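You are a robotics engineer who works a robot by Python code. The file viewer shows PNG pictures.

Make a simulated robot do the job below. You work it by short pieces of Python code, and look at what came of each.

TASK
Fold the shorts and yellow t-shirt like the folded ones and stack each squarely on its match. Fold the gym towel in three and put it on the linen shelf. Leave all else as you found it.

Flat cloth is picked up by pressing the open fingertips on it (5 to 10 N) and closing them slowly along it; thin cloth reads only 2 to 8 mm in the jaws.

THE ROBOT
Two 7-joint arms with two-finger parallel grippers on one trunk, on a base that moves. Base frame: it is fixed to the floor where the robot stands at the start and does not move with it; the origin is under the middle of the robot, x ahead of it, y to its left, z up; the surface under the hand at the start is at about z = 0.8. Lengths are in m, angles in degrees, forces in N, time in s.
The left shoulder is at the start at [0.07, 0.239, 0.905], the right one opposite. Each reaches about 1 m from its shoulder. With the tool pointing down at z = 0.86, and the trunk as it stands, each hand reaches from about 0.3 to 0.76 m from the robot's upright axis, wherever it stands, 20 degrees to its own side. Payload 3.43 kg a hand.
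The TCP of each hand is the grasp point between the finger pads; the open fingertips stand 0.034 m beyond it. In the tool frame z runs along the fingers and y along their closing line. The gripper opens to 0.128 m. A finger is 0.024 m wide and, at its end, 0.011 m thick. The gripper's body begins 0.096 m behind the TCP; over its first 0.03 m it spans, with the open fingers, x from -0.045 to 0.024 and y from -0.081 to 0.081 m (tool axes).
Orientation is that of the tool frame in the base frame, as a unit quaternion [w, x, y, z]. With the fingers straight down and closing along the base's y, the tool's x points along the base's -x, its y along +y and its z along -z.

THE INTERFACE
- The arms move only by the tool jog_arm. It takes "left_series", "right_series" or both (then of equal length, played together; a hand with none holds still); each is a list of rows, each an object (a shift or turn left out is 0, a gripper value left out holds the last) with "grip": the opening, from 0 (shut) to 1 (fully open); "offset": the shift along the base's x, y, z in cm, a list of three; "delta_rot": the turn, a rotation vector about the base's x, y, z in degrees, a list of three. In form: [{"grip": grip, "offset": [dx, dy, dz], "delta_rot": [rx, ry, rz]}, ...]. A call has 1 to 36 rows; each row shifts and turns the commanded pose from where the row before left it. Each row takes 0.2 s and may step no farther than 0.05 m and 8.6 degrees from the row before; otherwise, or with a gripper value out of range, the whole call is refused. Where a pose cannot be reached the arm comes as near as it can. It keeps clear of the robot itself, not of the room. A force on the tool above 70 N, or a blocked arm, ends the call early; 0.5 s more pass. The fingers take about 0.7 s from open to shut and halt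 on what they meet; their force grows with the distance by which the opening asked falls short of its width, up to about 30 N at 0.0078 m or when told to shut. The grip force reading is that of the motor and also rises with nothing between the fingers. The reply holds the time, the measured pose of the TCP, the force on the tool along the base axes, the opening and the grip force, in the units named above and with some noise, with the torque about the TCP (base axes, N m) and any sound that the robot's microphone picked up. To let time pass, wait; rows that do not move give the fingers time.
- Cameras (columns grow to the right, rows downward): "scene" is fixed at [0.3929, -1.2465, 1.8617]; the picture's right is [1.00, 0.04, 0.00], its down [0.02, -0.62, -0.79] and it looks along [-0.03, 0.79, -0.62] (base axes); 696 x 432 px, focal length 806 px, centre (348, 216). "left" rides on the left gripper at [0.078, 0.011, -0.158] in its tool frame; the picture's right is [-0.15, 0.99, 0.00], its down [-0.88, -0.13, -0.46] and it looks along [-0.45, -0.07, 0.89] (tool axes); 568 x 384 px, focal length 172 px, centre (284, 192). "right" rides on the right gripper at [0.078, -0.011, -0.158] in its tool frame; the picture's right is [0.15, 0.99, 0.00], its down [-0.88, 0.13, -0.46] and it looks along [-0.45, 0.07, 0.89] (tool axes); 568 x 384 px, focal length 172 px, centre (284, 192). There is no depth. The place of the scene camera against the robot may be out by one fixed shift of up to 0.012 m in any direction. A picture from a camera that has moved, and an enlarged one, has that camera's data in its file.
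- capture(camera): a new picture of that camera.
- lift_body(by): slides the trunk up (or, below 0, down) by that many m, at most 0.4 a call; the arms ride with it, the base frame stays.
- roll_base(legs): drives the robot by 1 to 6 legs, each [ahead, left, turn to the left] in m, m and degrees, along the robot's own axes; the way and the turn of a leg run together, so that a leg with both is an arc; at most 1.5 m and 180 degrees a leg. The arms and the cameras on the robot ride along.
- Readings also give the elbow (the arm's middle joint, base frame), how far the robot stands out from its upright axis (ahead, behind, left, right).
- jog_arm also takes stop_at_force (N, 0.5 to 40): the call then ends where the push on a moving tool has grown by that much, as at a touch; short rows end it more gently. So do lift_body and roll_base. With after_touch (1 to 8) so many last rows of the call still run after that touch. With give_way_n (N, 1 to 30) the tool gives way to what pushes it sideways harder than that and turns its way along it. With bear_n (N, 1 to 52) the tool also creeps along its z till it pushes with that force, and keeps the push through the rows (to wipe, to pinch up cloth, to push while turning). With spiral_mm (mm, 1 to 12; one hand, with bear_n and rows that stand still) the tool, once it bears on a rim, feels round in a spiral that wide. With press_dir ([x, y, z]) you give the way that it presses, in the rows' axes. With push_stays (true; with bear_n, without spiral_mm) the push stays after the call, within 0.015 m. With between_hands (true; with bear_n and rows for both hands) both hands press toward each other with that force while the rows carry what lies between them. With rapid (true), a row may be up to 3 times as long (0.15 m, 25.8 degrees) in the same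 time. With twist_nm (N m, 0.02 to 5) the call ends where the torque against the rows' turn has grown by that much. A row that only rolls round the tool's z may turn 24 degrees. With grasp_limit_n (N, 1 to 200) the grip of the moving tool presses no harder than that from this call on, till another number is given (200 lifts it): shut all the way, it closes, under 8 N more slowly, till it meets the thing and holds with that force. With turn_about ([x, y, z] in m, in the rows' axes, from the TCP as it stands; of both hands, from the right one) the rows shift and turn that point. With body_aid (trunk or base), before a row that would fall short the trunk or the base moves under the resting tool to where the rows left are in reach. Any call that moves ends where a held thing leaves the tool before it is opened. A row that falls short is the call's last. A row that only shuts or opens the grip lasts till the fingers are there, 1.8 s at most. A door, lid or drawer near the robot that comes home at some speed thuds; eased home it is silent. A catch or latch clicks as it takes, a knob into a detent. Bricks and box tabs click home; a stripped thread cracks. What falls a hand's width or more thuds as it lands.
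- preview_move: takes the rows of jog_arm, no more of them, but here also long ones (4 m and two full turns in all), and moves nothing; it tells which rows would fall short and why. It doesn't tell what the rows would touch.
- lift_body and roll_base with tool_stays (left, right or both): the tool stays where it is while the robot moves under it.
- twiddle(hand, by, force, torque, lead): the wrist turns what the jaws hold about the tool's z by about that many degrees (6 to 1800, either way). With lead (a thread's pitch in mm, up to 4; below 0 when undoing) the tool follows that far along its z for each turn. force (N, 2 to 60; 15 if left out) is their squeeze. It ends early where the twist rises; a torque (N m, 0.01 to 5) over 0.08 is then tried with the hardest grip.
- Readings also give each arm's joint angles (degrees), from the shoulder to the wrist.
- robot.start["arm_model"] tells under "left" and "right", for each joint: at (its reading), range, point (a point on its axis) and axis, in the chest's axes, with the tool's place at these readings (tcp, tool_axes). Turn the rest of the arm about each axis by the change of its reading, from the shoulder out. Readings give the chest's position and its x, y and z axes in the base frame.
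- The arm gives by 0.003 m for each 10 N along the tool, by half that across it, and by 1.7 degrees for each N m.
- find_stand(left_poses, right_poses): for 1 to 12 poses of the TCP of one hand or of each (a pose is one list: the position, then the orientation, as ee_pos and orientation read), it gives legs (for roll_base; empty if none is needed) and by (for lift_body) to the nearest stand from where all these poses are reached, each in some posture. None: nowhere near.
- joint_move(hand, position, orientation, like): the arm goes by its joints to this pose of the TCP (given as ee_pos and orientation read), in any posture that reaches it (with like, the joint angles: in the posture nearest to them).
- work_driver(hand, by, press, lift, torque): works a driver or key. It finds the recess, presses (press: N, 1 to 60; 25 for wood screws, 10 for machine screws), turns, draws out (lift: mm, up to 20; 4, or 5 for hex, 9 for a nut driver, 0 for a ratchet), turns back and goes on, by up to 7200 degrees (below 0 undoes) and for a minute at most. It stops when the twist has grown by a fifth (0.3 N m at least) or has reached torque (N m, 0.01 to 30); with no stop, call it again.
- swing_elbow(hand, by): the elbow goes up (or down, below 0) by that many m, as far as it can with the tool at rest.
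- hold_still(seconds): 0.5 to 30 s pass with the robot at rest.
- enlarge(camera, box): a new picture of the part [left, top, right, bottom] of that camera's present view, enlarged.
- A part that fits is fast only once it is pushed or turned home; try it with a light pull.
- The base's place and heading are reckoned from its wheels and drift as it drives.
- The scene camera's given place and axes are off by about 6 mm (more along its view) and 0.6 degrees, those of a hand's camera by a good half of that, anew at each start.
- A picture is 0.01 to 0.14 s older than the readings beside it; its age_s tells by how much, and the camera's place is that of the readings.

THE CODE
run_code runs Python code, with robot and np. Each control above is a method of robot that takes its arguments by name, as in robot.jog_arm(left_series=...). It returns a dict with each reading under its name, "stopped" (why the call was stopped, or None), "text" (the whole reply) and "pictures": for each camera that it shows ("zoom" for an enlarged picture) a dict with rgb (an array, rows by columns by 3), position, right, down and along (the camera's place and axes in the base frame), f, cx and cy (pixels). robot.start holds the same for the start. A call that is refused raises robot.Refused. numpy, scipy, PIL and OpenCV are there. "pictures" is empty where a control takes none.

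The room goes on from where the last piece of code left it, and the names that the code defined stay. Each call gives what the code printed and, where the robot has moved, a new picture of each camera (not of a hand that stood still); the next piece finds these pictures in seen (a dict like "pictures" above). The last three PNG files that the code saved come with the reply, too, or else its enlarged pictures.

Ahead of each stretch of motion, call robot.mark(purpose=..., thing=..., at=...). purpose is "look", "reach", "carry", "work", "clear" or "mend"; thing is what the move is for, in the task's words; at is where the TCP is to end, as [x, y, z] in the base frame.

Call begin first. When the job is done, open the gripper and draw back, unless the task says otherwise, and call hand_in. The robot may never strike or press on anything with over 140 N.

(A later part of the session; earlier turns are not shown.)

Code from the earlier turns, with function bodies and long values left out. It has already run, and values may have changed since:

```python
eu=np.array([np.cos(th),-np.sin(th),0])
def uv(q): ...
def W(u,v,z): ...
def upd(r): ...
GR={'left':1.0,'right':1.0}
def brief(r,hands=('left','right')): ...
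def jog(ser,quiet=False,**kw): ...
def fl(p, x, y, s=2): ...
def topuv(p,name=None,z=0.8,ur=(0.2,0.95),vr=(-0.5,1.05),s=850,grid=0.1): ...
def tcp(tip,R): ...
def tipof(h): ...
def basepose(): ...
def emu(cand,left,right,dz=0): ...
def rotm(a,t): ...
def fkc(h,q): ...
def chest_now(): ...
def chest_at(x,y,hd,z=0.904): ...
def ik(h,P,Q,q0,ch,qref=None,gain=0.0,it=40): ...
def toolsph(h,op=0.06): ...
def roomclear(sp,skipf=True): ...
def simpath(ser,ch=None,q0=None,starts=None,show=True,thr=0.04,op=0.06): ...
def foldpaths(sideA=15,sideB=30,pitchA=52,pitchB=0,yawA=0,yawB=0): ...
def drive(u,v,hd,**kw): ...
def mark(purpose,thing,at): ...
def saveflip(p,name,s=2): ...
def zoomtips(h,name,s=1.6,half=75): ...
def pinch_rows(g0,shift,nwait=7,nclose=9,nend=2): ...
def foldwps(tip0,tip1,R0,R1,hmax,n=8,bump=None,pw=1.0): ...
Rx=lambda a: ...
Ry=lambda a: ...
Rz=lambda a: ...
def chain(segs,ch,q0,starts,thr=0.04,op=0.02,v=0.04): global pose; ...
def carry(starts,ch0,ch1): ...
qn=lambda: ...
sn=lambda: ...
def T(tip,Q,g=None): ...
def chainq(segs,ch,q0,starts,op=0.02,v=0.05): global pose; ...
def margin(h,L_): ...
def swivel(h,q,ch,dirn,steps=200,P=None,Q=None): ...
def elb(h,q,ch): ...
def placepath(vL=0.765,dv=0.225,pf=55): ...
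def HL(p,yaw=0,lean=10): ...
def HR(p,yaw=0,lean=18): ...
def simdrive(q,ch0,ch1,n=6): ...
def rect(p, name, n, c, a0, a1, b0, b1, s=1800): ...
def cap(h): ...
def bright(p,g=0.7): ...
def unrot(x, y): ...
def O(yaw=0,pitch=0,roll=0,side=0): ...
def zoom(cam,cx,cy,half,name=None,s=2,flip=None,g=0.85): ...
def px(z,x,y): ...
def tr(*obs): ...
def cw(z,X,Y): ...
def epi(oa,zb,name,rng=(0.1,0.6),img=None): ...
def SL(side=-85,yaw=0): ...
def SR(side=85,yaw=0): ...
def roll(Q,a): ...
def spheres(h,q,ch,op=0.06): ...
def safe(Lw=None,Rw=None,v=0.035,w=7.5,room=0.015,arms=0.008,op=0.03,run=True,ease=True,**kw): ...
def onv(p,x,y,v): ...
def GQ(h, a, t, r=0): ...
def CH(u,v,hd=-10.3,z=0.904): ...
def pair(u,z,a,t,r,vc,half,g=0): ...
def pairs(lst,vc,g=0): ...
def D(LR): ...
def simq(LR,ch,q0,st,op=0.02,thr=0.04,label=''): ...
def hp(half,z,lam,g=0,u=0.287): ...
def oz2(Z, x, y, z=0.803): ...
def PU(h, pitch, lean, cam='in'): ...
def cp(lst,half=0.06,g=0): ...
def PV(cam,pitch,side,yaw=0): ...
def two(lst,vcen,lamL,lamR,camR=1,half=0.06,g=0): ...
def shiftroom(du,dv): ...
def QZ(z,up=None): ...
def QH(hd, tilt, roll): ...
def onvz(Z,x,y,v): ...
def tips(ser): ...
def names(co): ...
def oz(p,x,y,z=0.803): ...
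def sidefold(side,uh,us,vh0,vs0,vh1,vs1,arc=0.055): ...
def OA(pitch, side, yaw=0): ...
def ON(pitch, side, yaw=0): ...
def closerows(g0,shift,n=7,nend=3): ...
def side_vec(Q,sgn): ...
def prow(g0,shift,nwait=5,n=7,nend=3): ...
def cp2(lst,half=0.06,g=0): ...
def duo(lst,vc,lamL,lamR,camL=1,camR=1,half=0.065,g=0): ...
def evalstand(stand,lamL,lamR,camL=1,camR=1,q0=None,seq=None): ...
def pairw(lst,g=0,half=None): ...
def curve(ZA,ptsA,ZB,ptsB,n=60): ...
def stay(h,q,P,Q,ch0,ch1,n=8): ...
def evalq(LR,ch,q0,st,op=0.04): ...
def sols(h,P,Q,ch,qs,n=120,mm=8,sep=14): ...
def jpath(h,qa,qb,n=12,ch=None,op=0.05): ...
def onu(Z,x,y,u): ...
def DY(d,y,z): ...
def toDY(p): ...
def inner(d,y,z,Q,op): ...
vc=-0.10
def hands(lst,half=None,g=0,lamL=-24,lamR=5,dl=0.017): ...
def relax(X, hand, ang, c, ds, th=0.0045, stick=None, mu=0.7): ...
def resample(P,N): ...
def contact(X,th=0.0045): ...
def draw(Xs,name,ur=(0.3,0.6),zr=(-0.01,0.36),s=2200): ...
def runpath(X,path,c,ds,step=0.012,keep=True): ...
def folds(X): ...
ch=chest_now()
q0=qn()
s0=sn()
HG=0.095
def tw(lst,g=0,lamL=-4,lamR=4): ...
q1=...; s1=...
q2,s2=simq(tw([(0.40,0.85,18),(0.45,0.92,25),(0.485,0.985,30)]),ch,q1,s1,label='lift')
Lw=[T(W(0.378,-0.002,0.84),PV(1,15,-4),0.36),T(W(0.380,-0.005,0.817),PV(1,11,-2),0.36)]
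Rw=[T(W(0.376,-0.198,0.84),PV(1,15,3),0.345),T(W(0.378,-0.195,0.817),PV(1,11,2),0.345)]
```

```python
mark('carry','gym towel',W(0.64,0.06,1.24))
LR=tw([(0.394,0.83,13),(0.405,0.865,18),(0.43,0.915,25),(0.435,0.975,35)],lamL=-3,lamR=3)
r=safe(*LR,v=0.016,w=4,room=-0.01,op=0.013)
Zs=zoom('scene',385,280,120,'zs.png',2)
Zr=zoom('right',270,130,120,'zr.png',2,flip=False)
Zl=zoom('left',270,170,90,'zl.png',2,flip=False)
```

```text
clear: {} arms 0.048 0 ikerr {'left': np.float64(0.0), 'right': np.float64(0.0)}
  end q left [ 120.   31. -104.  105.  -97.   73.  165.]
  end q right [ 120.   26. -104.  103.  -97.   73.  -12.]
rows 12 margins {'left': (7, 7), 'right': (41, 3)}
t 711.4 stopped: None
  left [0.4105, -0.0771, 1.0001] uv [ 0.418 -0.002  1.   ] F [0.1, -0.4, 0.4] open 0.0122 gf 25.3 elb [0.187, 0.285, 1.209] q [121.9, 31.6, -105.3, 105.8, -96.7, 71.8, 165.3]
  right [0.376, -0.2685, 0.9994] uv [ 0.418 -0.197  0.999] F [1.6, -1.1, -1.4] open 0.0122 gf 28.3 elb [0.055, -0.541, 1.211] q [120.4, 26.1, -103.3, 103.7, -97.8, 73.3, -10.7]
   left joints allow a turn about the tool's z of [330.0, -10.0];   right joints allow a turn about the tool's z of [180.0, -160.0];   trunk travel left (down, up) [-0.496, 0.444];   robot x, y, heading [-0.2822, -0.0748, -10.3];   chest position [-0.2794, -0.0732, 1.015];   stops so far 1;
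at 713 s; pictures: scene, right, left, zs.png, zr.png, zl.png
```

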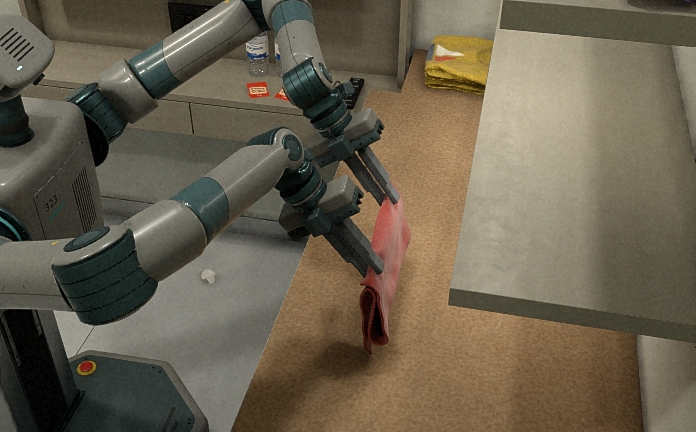

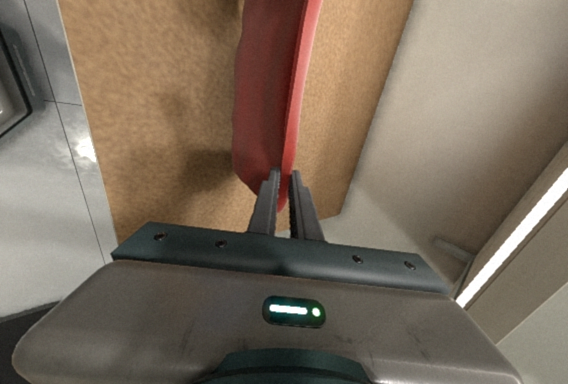

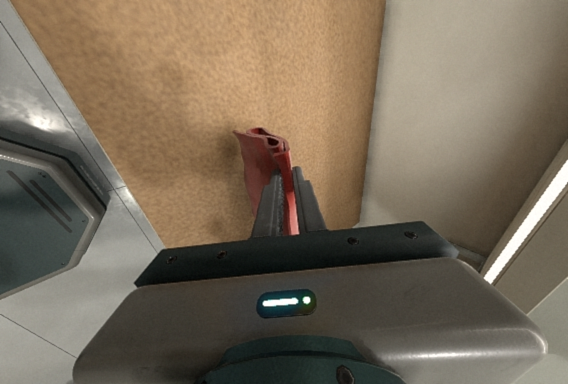

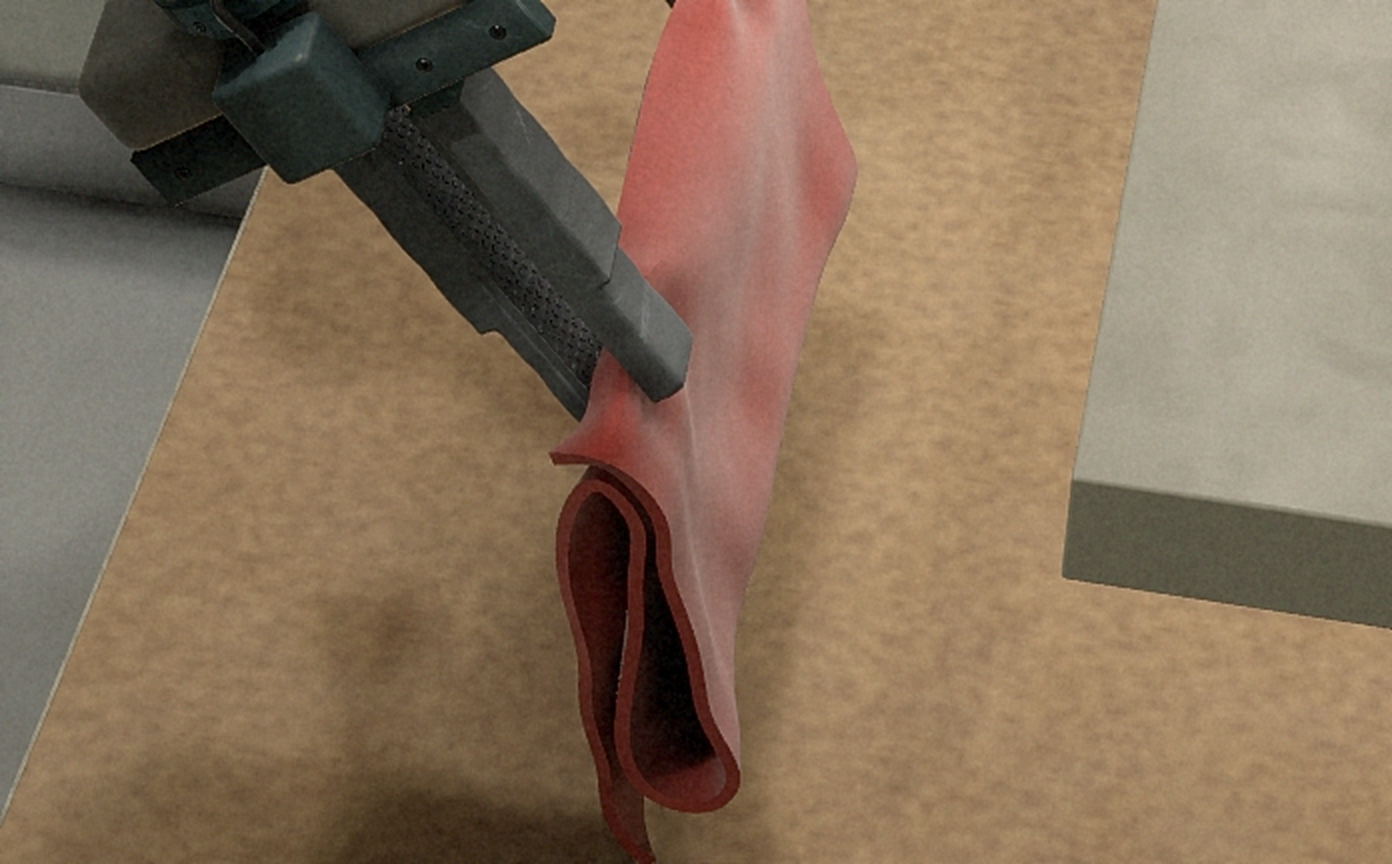

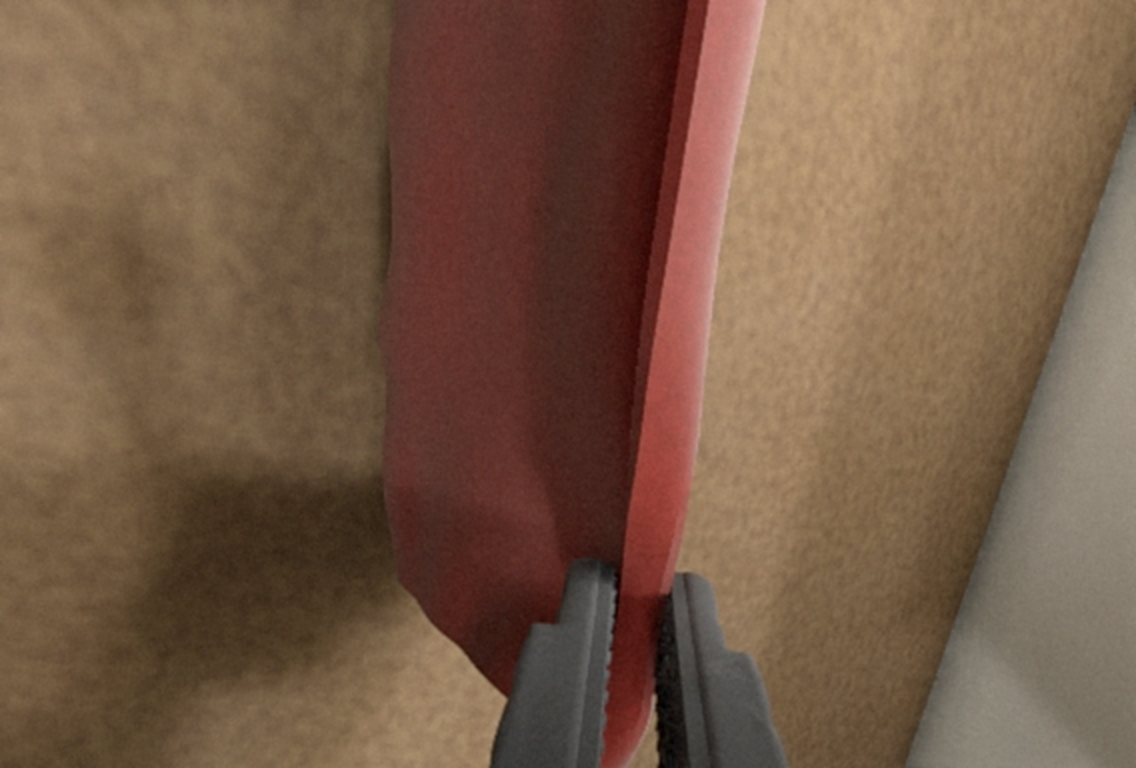

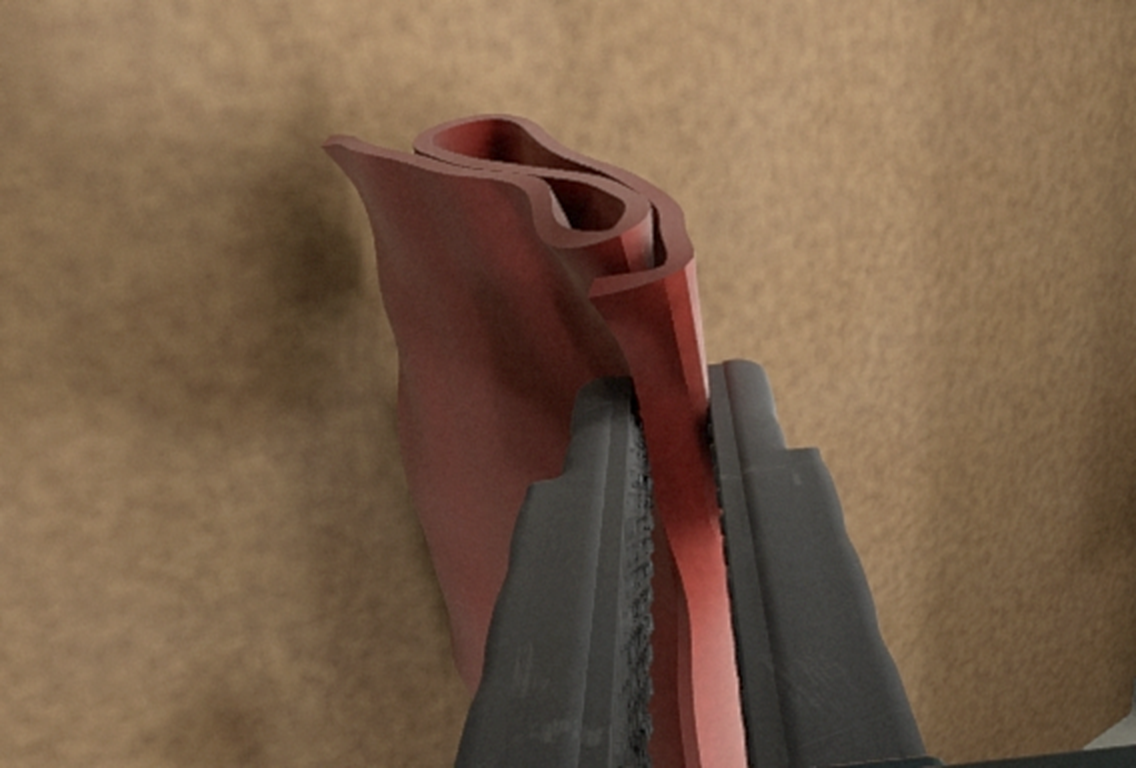

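```python
Zs=zoom('scene',380,315,70,'zs.png',2)
Sx=dict(cap('scene'));Sx['flip']=False;Sx['s']=1
print('bottom',onvz(Sx,371,354,-0.226),onvz(Sx,382,345,-0.226),'left',tr((Zl,325,145),(Zr,385,0)) ,oz2(Zl,325,145,0.82),oz2(Zl,325,145,0.835))
print('shelf visible to',oz2(Sx,520,33,1.189),oz2(Sx,600,40,1.189),'front edge',oz2(Sx,450,289,1.189),oz2(Sx,497,40,1.189))
ch=chest_now();q2=qn();s2=sn()
for (bu,bv,dz) in[(-0.264,-0.124,0.37),(-0.264,-0.124,0.30),(-0.17,-0.10,0.37)]:
    ch2=CH(bu,bv,-10.3,1.016+dz);s2b=carry(s2,ch,ch2);print(bu,bv,dz)
    for p in(70,78):
        vt=-0.09
        q3,s3=simq(tw([(0.55,1.36,55,vt),(0.66,1.355,p,vt),(0.775,1.35,p,vt)]),ch2,q2,s2b,label=f' in{p}',op=0.013)
        q4,s4=simq(tw([(0.755,1.32,p-4,vt),(0.71,1.27,62,vt),(0.66,1.215,50,vt)]),ch2,q3,s3,label=' lay',op=0.013)
```

```text
bottom [ 0.442 -0.226  0.82 ] [ 0.461 -0.226  0.847] left (array([0.512, 0.005, 0.587]), array([0.001, 0.001])) [0.438 0.038 0.82 ] [0.434 0.04  0.835]
shelf visible to [0.619 0.303 1.189] [0.767 0.306 1.189] front edge [ 0.574 -0.432  1.189] [0.578 0.264 1.189]
-0.264 -0.124 0.37
 in70 | l n9 e0.000 mg(7, 7) j15 q[94, 14, -91, 48, -137, 38, 146] el[0.19, 0.22, 1.42] | r n9 e0.000 mg(20, 5) j15 q[101, 5, -110, 42, -128, 33, -22] el[0.29, -0.32, 1.46] arms0.05 {'l:upper': (0.022, 7, 25), 'r:upper': (0.022, 7, 24)}
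 lay | l n5 e0.000 mg(18, 7) j9 q[91, 23, -93, 73, -128, 55, 151] el[0.16, 0.29, 1.4] | r n5 e0.000 mg(30, 2) j10 q[101, 14, -112, 69, -120, 48, -17] el[0.29, -0.39, 1.46] arms0.06 {'l:shelf': (0.01, 4, 0), 'l:upper': (0.035, 0, 25), 'r:shelf': (0.01, 4, 0), 'r:upper': (0.036, 0, 24)}
 in78 | l n10 e0.000 mg(1, 5) j14 q[92, 16, -91, 53, -156, 35, 162] el[0.18, 0.24, 1.4] | r n10 e0.000 mg(6, 5) j15 q[101, 6, -117, 48, -149, 32, 2] el[0.29, -0.33, 1.46] arms0.05 {}
 lay | l n5 e0.000 mg(10, 5) j8 q[92, 23, -94, 73, -128, 55, 151] el[0.16, 0.29, 1.4] | r n5 e0.000 mg(17, 5) j10 q[105, 12, -120, 69, -116, 43, -14] el[0.29, -0.38, 1.48] arms0.06 {'l:shelf': (0.01, 4, 0), 'r:shelf': (0.01, 4, 0)}
-0.264 -0.124 0.3
 in70 | l n9 e0.000 mg(8, 7) j15 q[103, 12, -99, 43, -123, 37, 141] el[0.19, 0.21, 1.41] | r n9 e0.000 mg(26, 2) j16 q[104, 3, -106, 37, -118, 35, -35] el[0.28, -0.31, 1.42] arms0.05 {'l:upper': (0.022, 7, 25), 'r:upper': (0.022, 7, 24)}
 lay | l n5 e0.000 mg(19, 7) j11 q[102, 23, -101, 72, -117, 54, 150] el[0.16, 0.28, 1.4] | r n5 e0.000 mg(28, 2) j12 q[105, 14, -109, 68, -114, 51, -24] el[0.29, -0.39, 1.42] arms0.06 {'l:shelf': (0.01, 4, 0), 'l:upper': (0.035, 0, 25), 'r:shelf': (0.01, 4, 0), 'r:upper': (0.036, 0, 24)}
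 in78 | l n11 e0.000 mg(8, 7) j13 q[96, 15, -88, 51, -147, 37, 152] el[0.18, 0.23, 1.36] | r n11 e0.000 mg(13, 5) j14 q[104, 6, -110, 46, -140, 33, -13] el[0.29, -0.33, 1.41] arms0.05 {}
 lay | l n5 e0.000 mg(18, 5) j7 q[96, 23, -89, 72, -123, 60, 146] el[0.16, 0.29, 1.36] | r n5 e0.000 mg(25, 5) j8 q[106, 14, -110, 68, -113, 50, -23] el[0.29, -0.39, 1.42] arms0.06 {'l:shelf': (0.01, 4, 0), 'r:shelf': (0.01, 4, 0)}
-0.17 -0.1 0.37
 in70 | l n10 e0.000 mg(5, 7) j17 q[88, 23, -77, 78, -153, 59, 154] el[0.25, 0.33, 1.38] | r n10 e0.000 mg(16, 5) j9 q[107, 19, -111, 77, -144, 48, -2] el[0.37, -0.39, 1.5] arms0.05 {'l:upper': (0.022, 8, 25), 'r:upper': (0.022, 8, 24)}
 lay | l n5 e0.000 mg(13, 5) j6 q[82, 28, -78, 95, -140, 74, 157] el[0.23, 0.36, 1.34] | r n5 e0.000 mg(22, 5) j7 q[106, 24, -114, 94, -130, 56, -1] el[0.37, -0.42, 1.48] arms0.06 {'l:shelf': (0.01, 4, 0), 'l:upper': (0.035, 0, 25), 'r:shelf': (0.01, 4, 0), 'r:upper': (0.036, 0, 24)}
 in78 | l n10 e0.005 mg(0, 5) j18 q[91, 24, -89, 81, -163, 54, 170] el[0.24, 0.34, 1.39] | r n10 e0.000 mg(4, 5) j11 q[112, 16, -126, 80, -158, 46, 22] el[0.37, -0.37, 1.52] arms0.05 {}
 lay | l n5 e0.001 mg(3, 5) j7 q[85, 29, -83, 95, -139, 72, 159] el[0.23, 0.36, 1.36] | r n5 e0.000 mg(8, 5) j9 q[116, 17, -131, 94, -126, 44, 10] el[0.35, -0.39, 1.55] arms0.06 {'l:shelf': (0.01, 4, 0), 'r:shelf': (0.01, 4, 0)}
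at 714 s; pictures: zs.png
```

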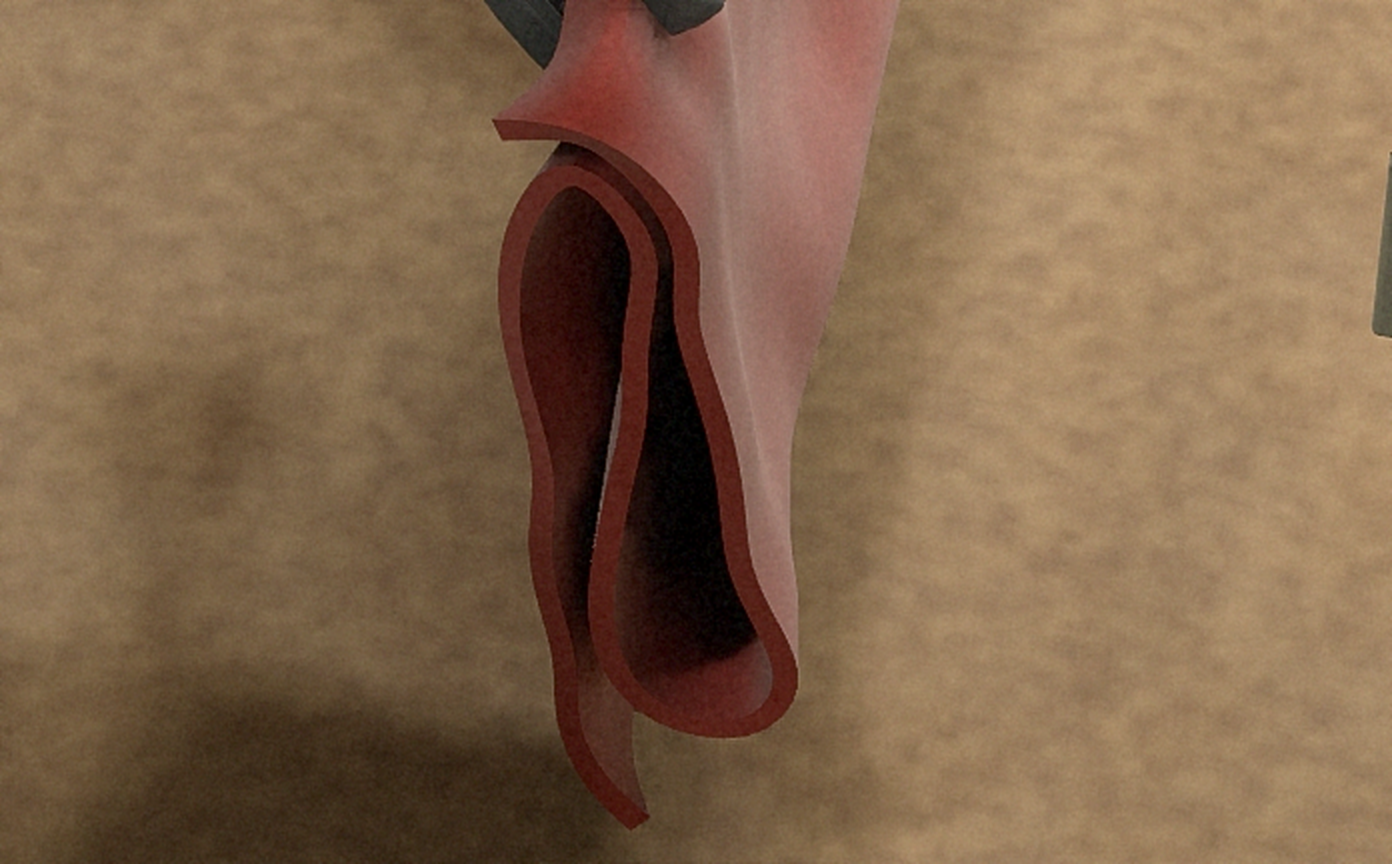

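```python
vt=-0.09
mark('carry','gym towel',W(0.61,vt,1.23))
r=upd(robot.lift_body(by=0.30));brief(r)
LR=tw([(0.49,1.345,52,-0.097),(0.57,1.36,68,vt),(0.68,1.358,73,vt),(0.785,1.356,73,vt)],lamL=-3,lamR=3)
r=safe(*LR,v=0.025,w=5,room=0.014,op=0.013)
Zs=zoom('scene',580,110,110,'zs.png',2)
Zr=zoom('right',230,130,150,'zr.png',2,flip=False)
Zl=zoom('left',240,160,110,'zl.png',2,flip=False)
```

```text
t 718.4 stopped: None
  left [0.4107, -0.0772, 1.2985] uv [ 0.418 -0.003  1.298] F [0.6, 0.2, -0.6] open 0.0122 gf 25.5 elb [0.186, 0.2851, 1.511] q [122.2, 31.5, -106.0, 106.1, -96.7, 71.3, 165.6]
  right [0.3761, -0.2687, 1.2981] uv [ 0.418 -0.197  1.298] F [1.7, -0.8, -2.0] open 0.0122 gf 28.1 elb [0.054, -0.54, 1.513] q [120.8, 26.0, -104.0, 103.9, -97.6, 72.7, -10.4]
   trunk travel left (down, up) [-0.796, 0.144];   robot x, y, heading [-0.2822, -0.0748, -10.3];   chest position [-0.2784, -0.0734, 1.3151];   stops so far 1;
clear: {('left', 'upper'): (0.024, 'row', 14, 'sph', 25), ('right', 'upper'): (0.024, 'row', 14, 'sph', 24)} arms 0.052 0 ikerr {'left': np.float64(0.0), 'right': np.float64(0.0)}
  end q left [  98.   11.  -85.   42. -136.   39.  140.]
  end q right [ 104.    3. -109.   36. -122.   33.  -30.]
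rows 17 margins {'left': (6, 7), 'right': (24, 5)}
t 723.5 stopped: None
  left [0.741, -0.127, 1.3678] uv [0.752 0.008 1.368] F [0.6, 0.3, 1.2] open 0.0118 gf 23.7 elb [0.251, 0.135, 1.389] q [99.9, 12.5, -90.2, 45.9, -135.7, 38.9, 144.4]
  right [0.7064, -0.3177, 1.3672] uv [ 0.752 -0.186  1.367] F [2.6, -2.4, -3.4] open 0.0118 gf 27.2 elb [0.153, -0.392, 1.418] q [104.9, 3.6, -107.0, 39.0, -125.6, 35.2, -27.8]
   left joints allow a turn about the tool's z of [330.0, -50.0];   right joints allow a turn about the tool's z of [230.0, -150.0];   trunk travel left (down, up) [-0.796, 0.144];   robot x, y, heading [-0.2822, -0.0748, -10.3];   chest position [-0.2764, -0.0736, 1.3159];   stops so far 1;
at 724 s; pictures: scene, right, left, zs.png, zr.png, zl.png
```

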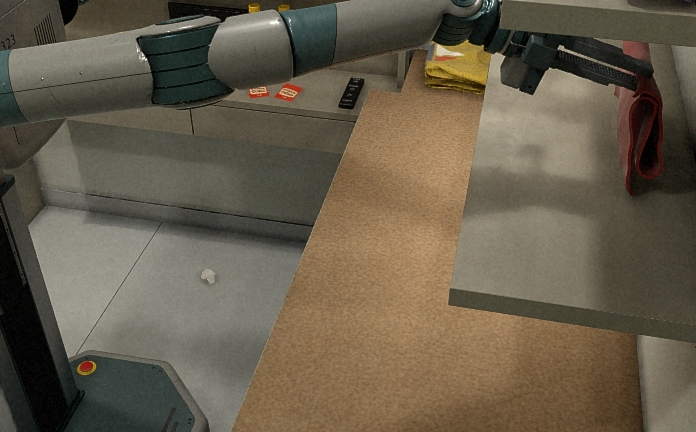

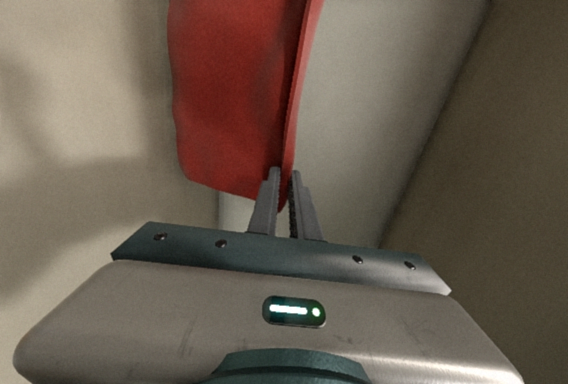

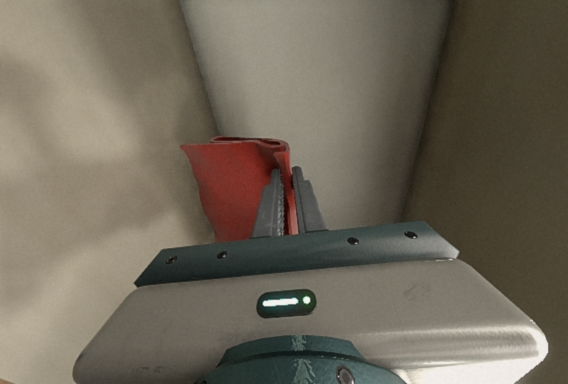

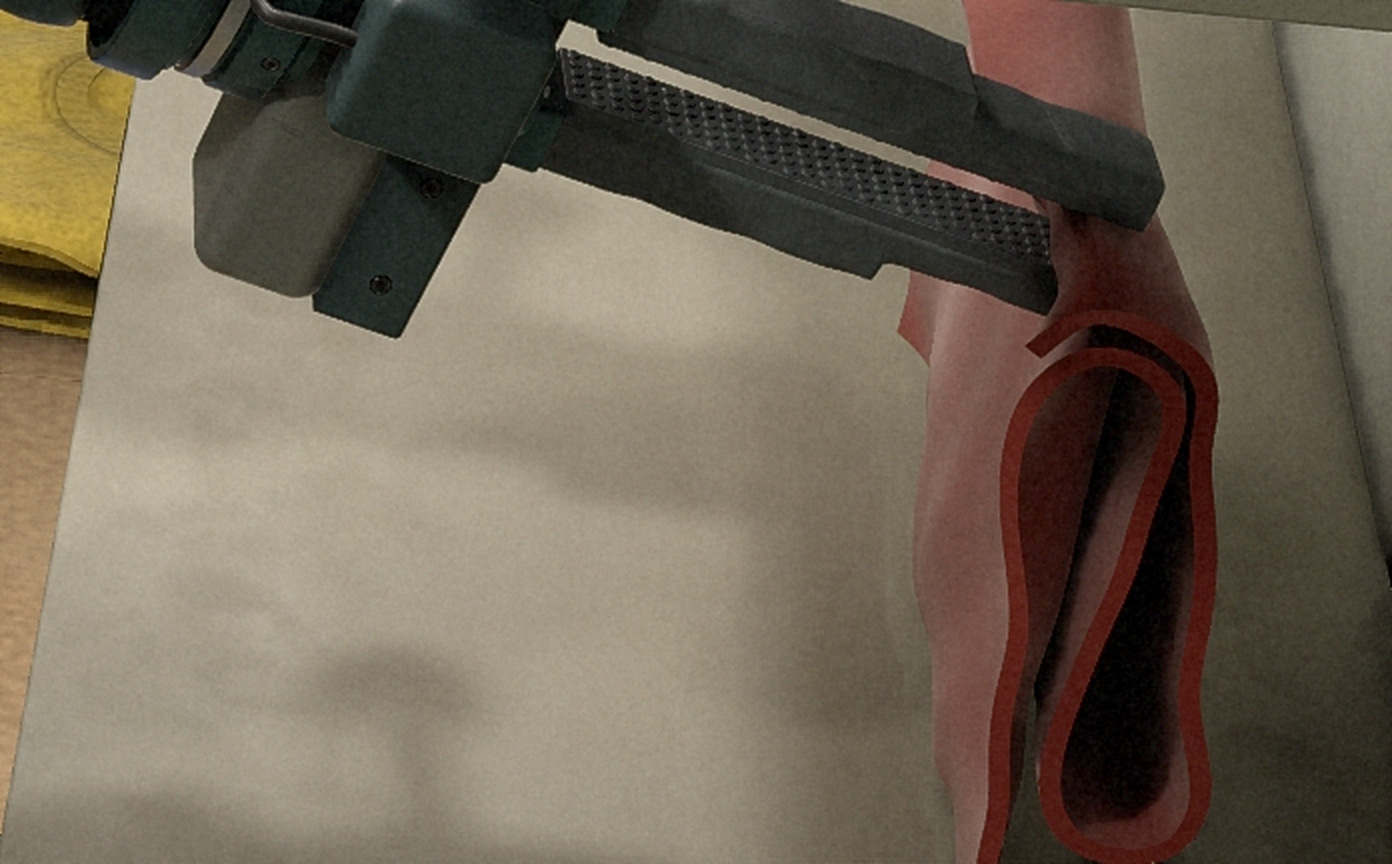

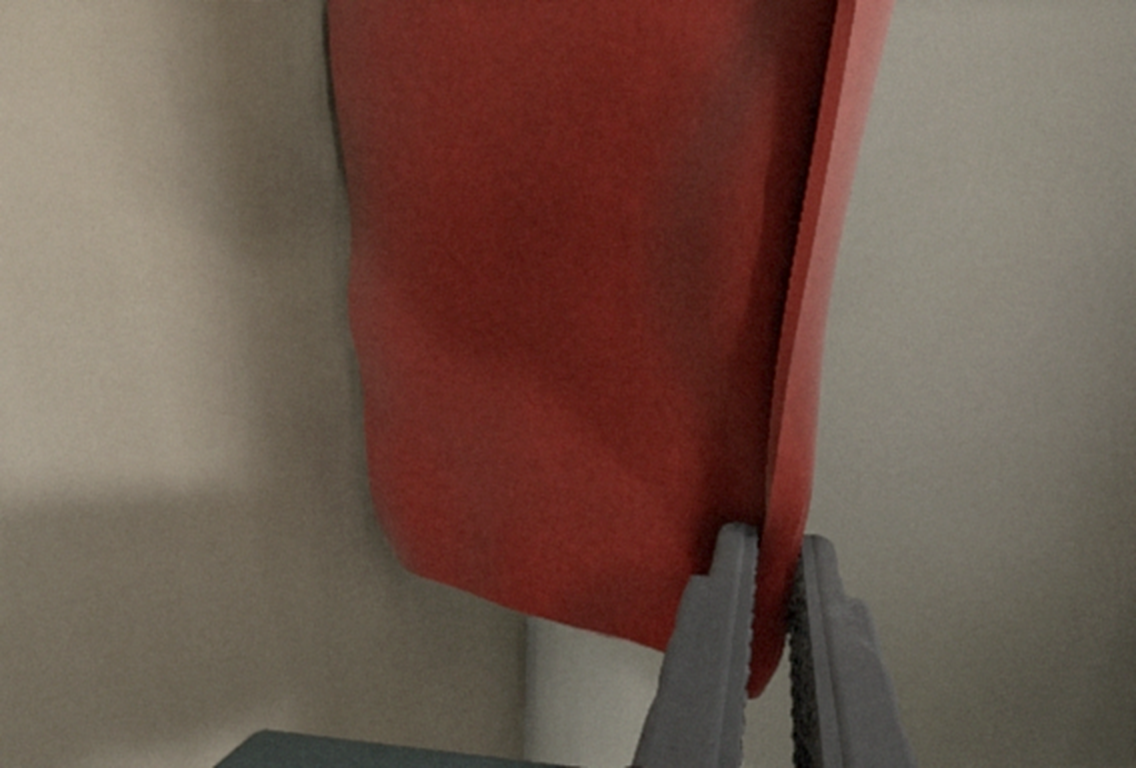

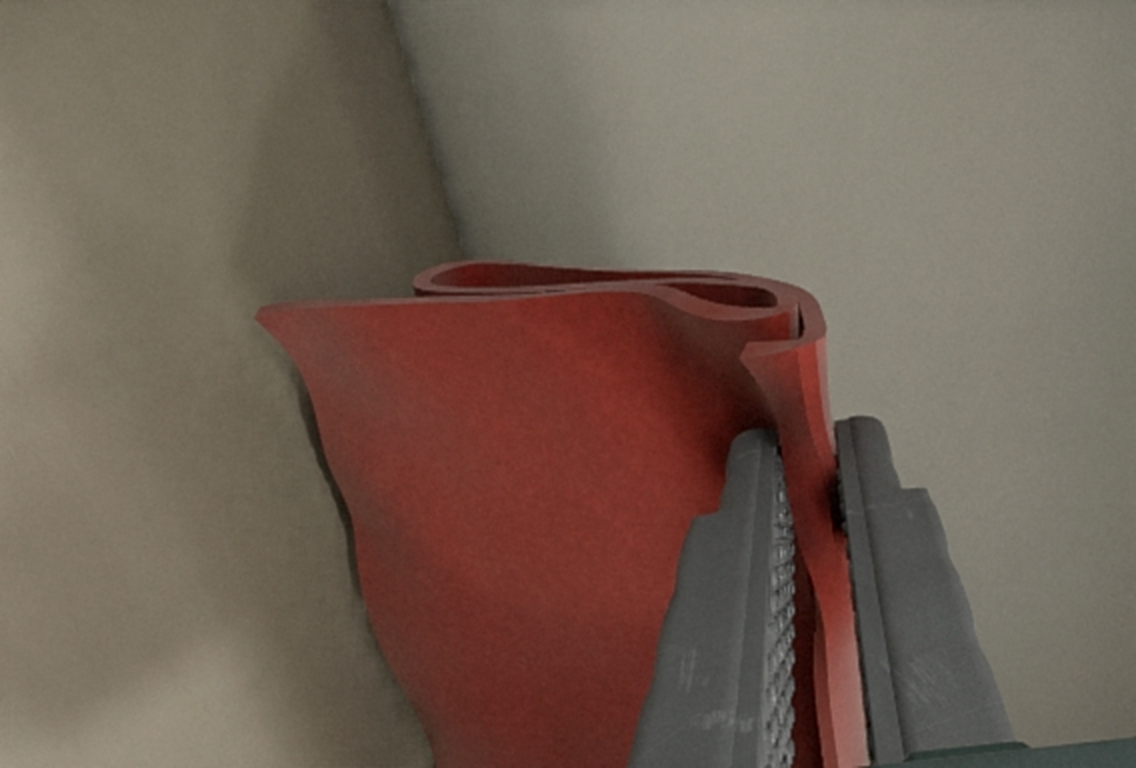

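```python
LR=tw([(0.77,1.346,72,vt),(0.745,1.326,70,vt),(0.712,1.295,66,vt)],lamL=-3,lamR=3)
r=safe(*LR,v=0.012,w=4,room=0.014,op=0.013)
Zs=zoom('scene',600,140,100,'zs.png',2)
Zr=zoom('right',250,130,150,'zr.png',2,flip=False)
Zl=zoom('left',250,160,100,'zl.png',2,flip=False)
```

```text
clear: {('left', 'upper'): (0.026, 'row', 0, 'sph', 25), ('right', 'upper'): (0.026, 'row', 0, 'sph', 24)} arms 0.052 2 ikerr {'left': np.float64(0.0), 'right': np.float64(0.0)}
  end q left [  98.   21.  -91.   69. -138.   52.  154.]
  end q right [ 106.   13. -109.   65. -131.   46.  -14.]
rows 9 margins {'left': (18, 7), 'right': (27, 2)}
t 727.3 stopped: None
  left [0.6715, -0.1151, 1.3086] uv [0.681 0.007 1.309] F [1.0, -0.3, 1.2] open 0.0118 gf 24.0 elb [0.25, 0.204, 1.378] q [98.7, 21.8, -91.1, 69.3, -137.6, 52.0, 154.0]
  right [0.637, -0.3062, 1.3096] uv [ 0.681 -0.187  1.31 ] F [2.1, -2.4, -2.5] open 0.0122 gf 27.5 elb [0.131, -0.458, 1.436] q [107.9, 12.8, -110.0, 65.0, -130.2, 46.4, -13.6]
   left joints allow a turn about the tool's z of [360.0, -50.0];   right joints allow a turn about the tool's z of [220.0, -180.0];   trunk travel left (down, up) [-0.796, 0.144];   robot x, y, heading [-0.2822, -0.0748, -10.3];   chest position [-0.2766, -0.0736, 1.3157];   stops so far 1;
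at 728 s; pictures: scene, right, left, zs.png, zr.png, zl.png
```

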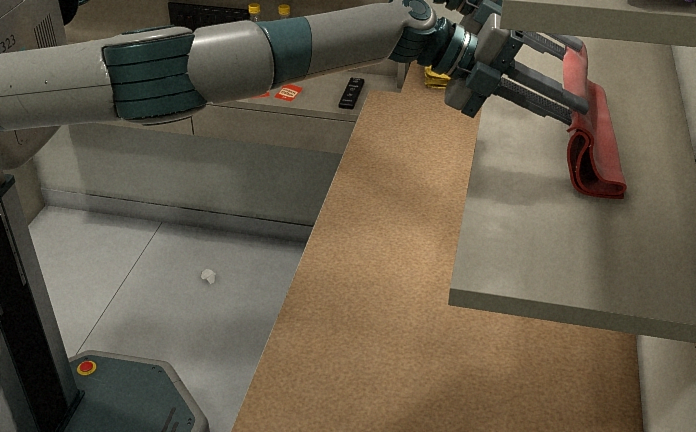

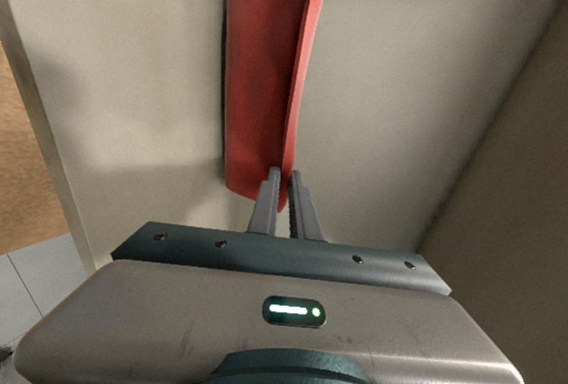

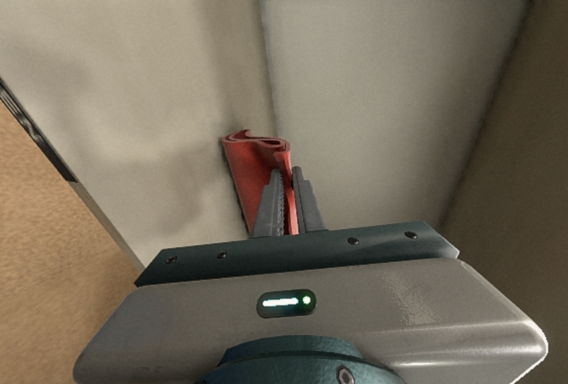

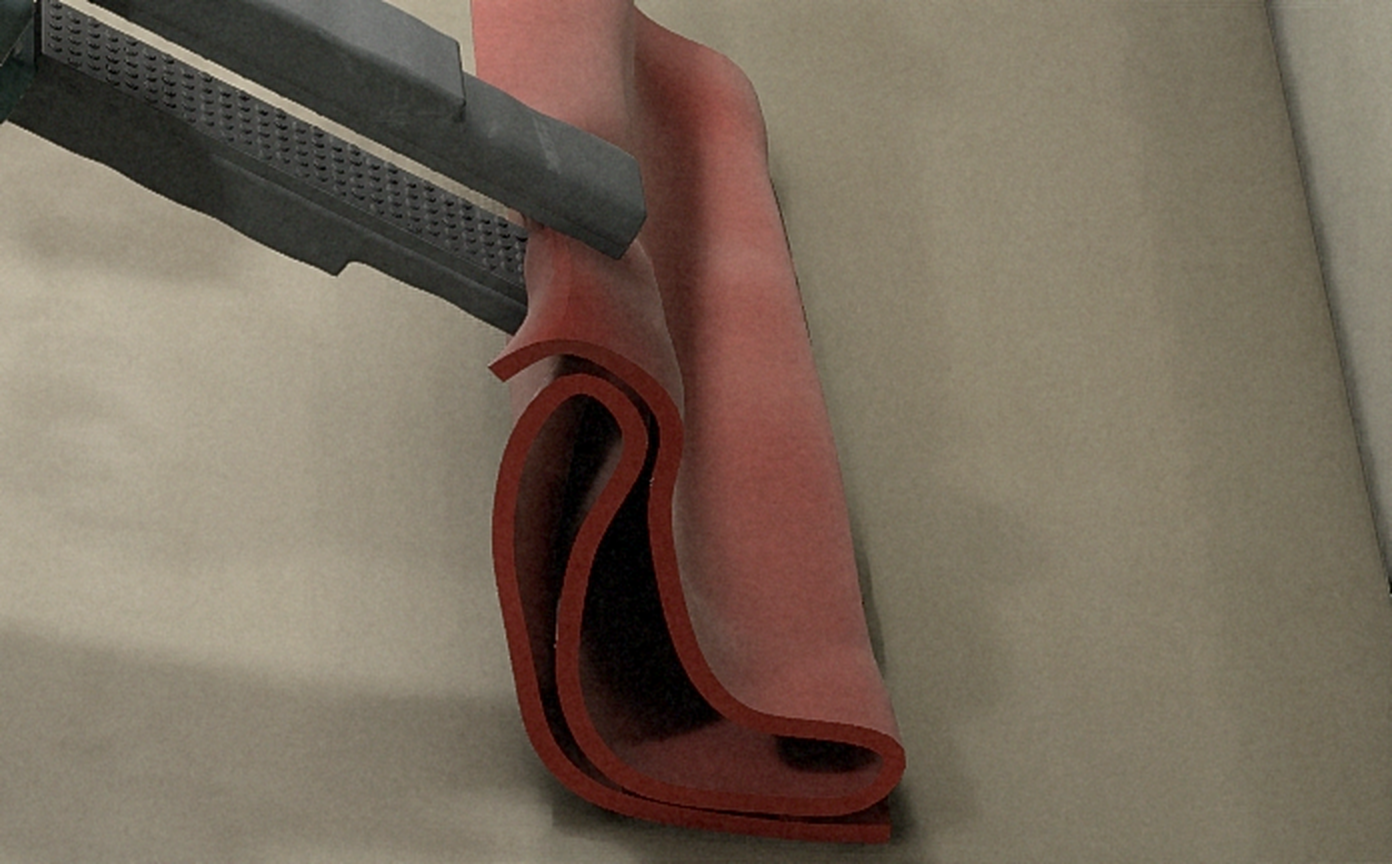

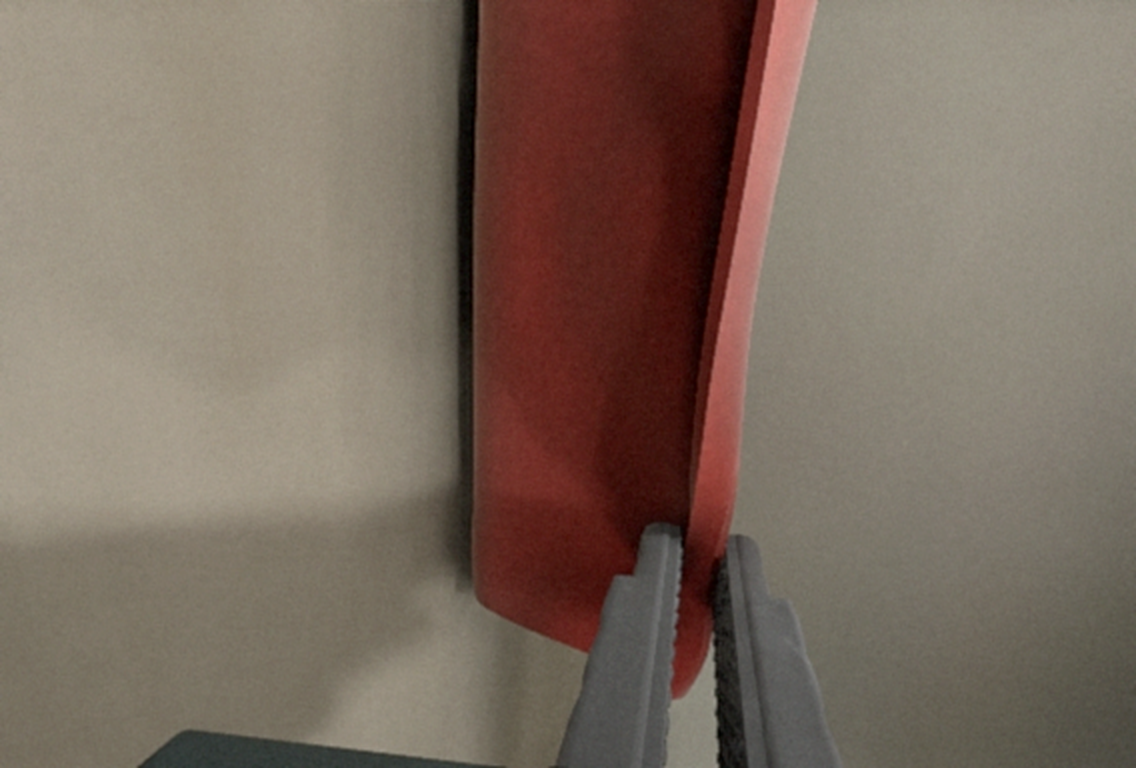

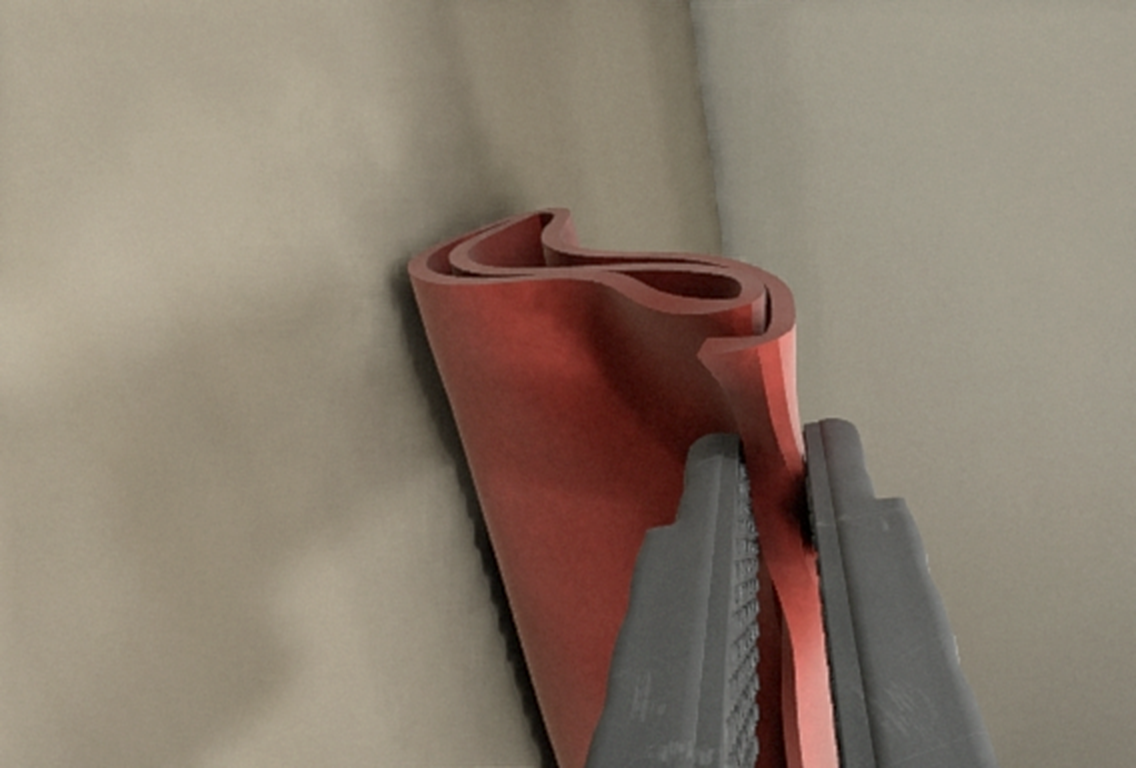

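```python
fe=oz2(Zs,888,835,1.191);print('far edge',fe,'tip by scene',onvz(Zs,570,285,-0.197+0.012),uv(tipof('right')))
uf=fe[0]-0.149;print(uf)
LR=tw([(uf+0.042,1.262,60,vt),(uf+0.016,1.23,54,vt),(uf,1.209,50,vt)],lamL=-3,lamR=3)
r=safe(*LR,v=0.012,w=4,room=0.001,op=0.013)
Zs=zoom('scene',555,140,110,'zs.png',2)
Zr=zoom('right',290,130,150,'zr.png',2,flip=False)
Zl=zoom('left',290,160,100,'zl.png',2,flip=False)
```

```text
far edge [ 0.787 -0.198  1.191] tip by scene [ 0.707 -0.185  1.3  ] [ 0.712 -0.186  1.296]
0.638
clear: {('left', 'shelf'): (0.004, 'row', 9, 'sph', 0), ('right', 'shelf'): (0.004, 'row', 9, 'sph', 0)} arms 0.052 1 ikerr {'left': np.float64(0.0), 'right': np.float64(0.0)}
  end q left [  97.   25.  -92.   79. -125.   62.  152.]
  end q right [ 107.   16. -110.   76. -117.   54.  -17.]
rows 10 margins {'left': (18, 7), 'right': (35, 5)}
t 730.0 stopped: None
  left [0.6034, -0.1031, 1.2316] uv [0.612 0.006 1.232] F [1.0, 0.5, 1.5] open 0.0122 gf 24.8 elb [0.247, 0.231, 1.369] q [97.9, 25.5, -92.2, 79.6, -125.3, 62.4, 152.7]
  right [0.5683, -0.2931, 1.2302] uv [ 0.612 -0.187  1.23 ] F [2.2, -1.7, -2.1] open 0.0122 gf 27.4 elb [0.122, -0.485, 1.43] q [107.3, 16.7, -109.6, 76.3, -117.9, 54.2, -16.7]
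   left joints allow a turn about the tool's z of [340.0, -50.0];   right joints allow a turn about the tool's z of [230.0, -160.0];   trunk travel left (down, up) [-0.796, 0.144];   robot x, y, heading [-0.2822, -0.0748, -10.3];   chest position [-0.277, -0.0736, 1.3155];   stops so far 1;
at 730 s; pictures: scene, right, left, zs.png, zr.png, zl.png
```

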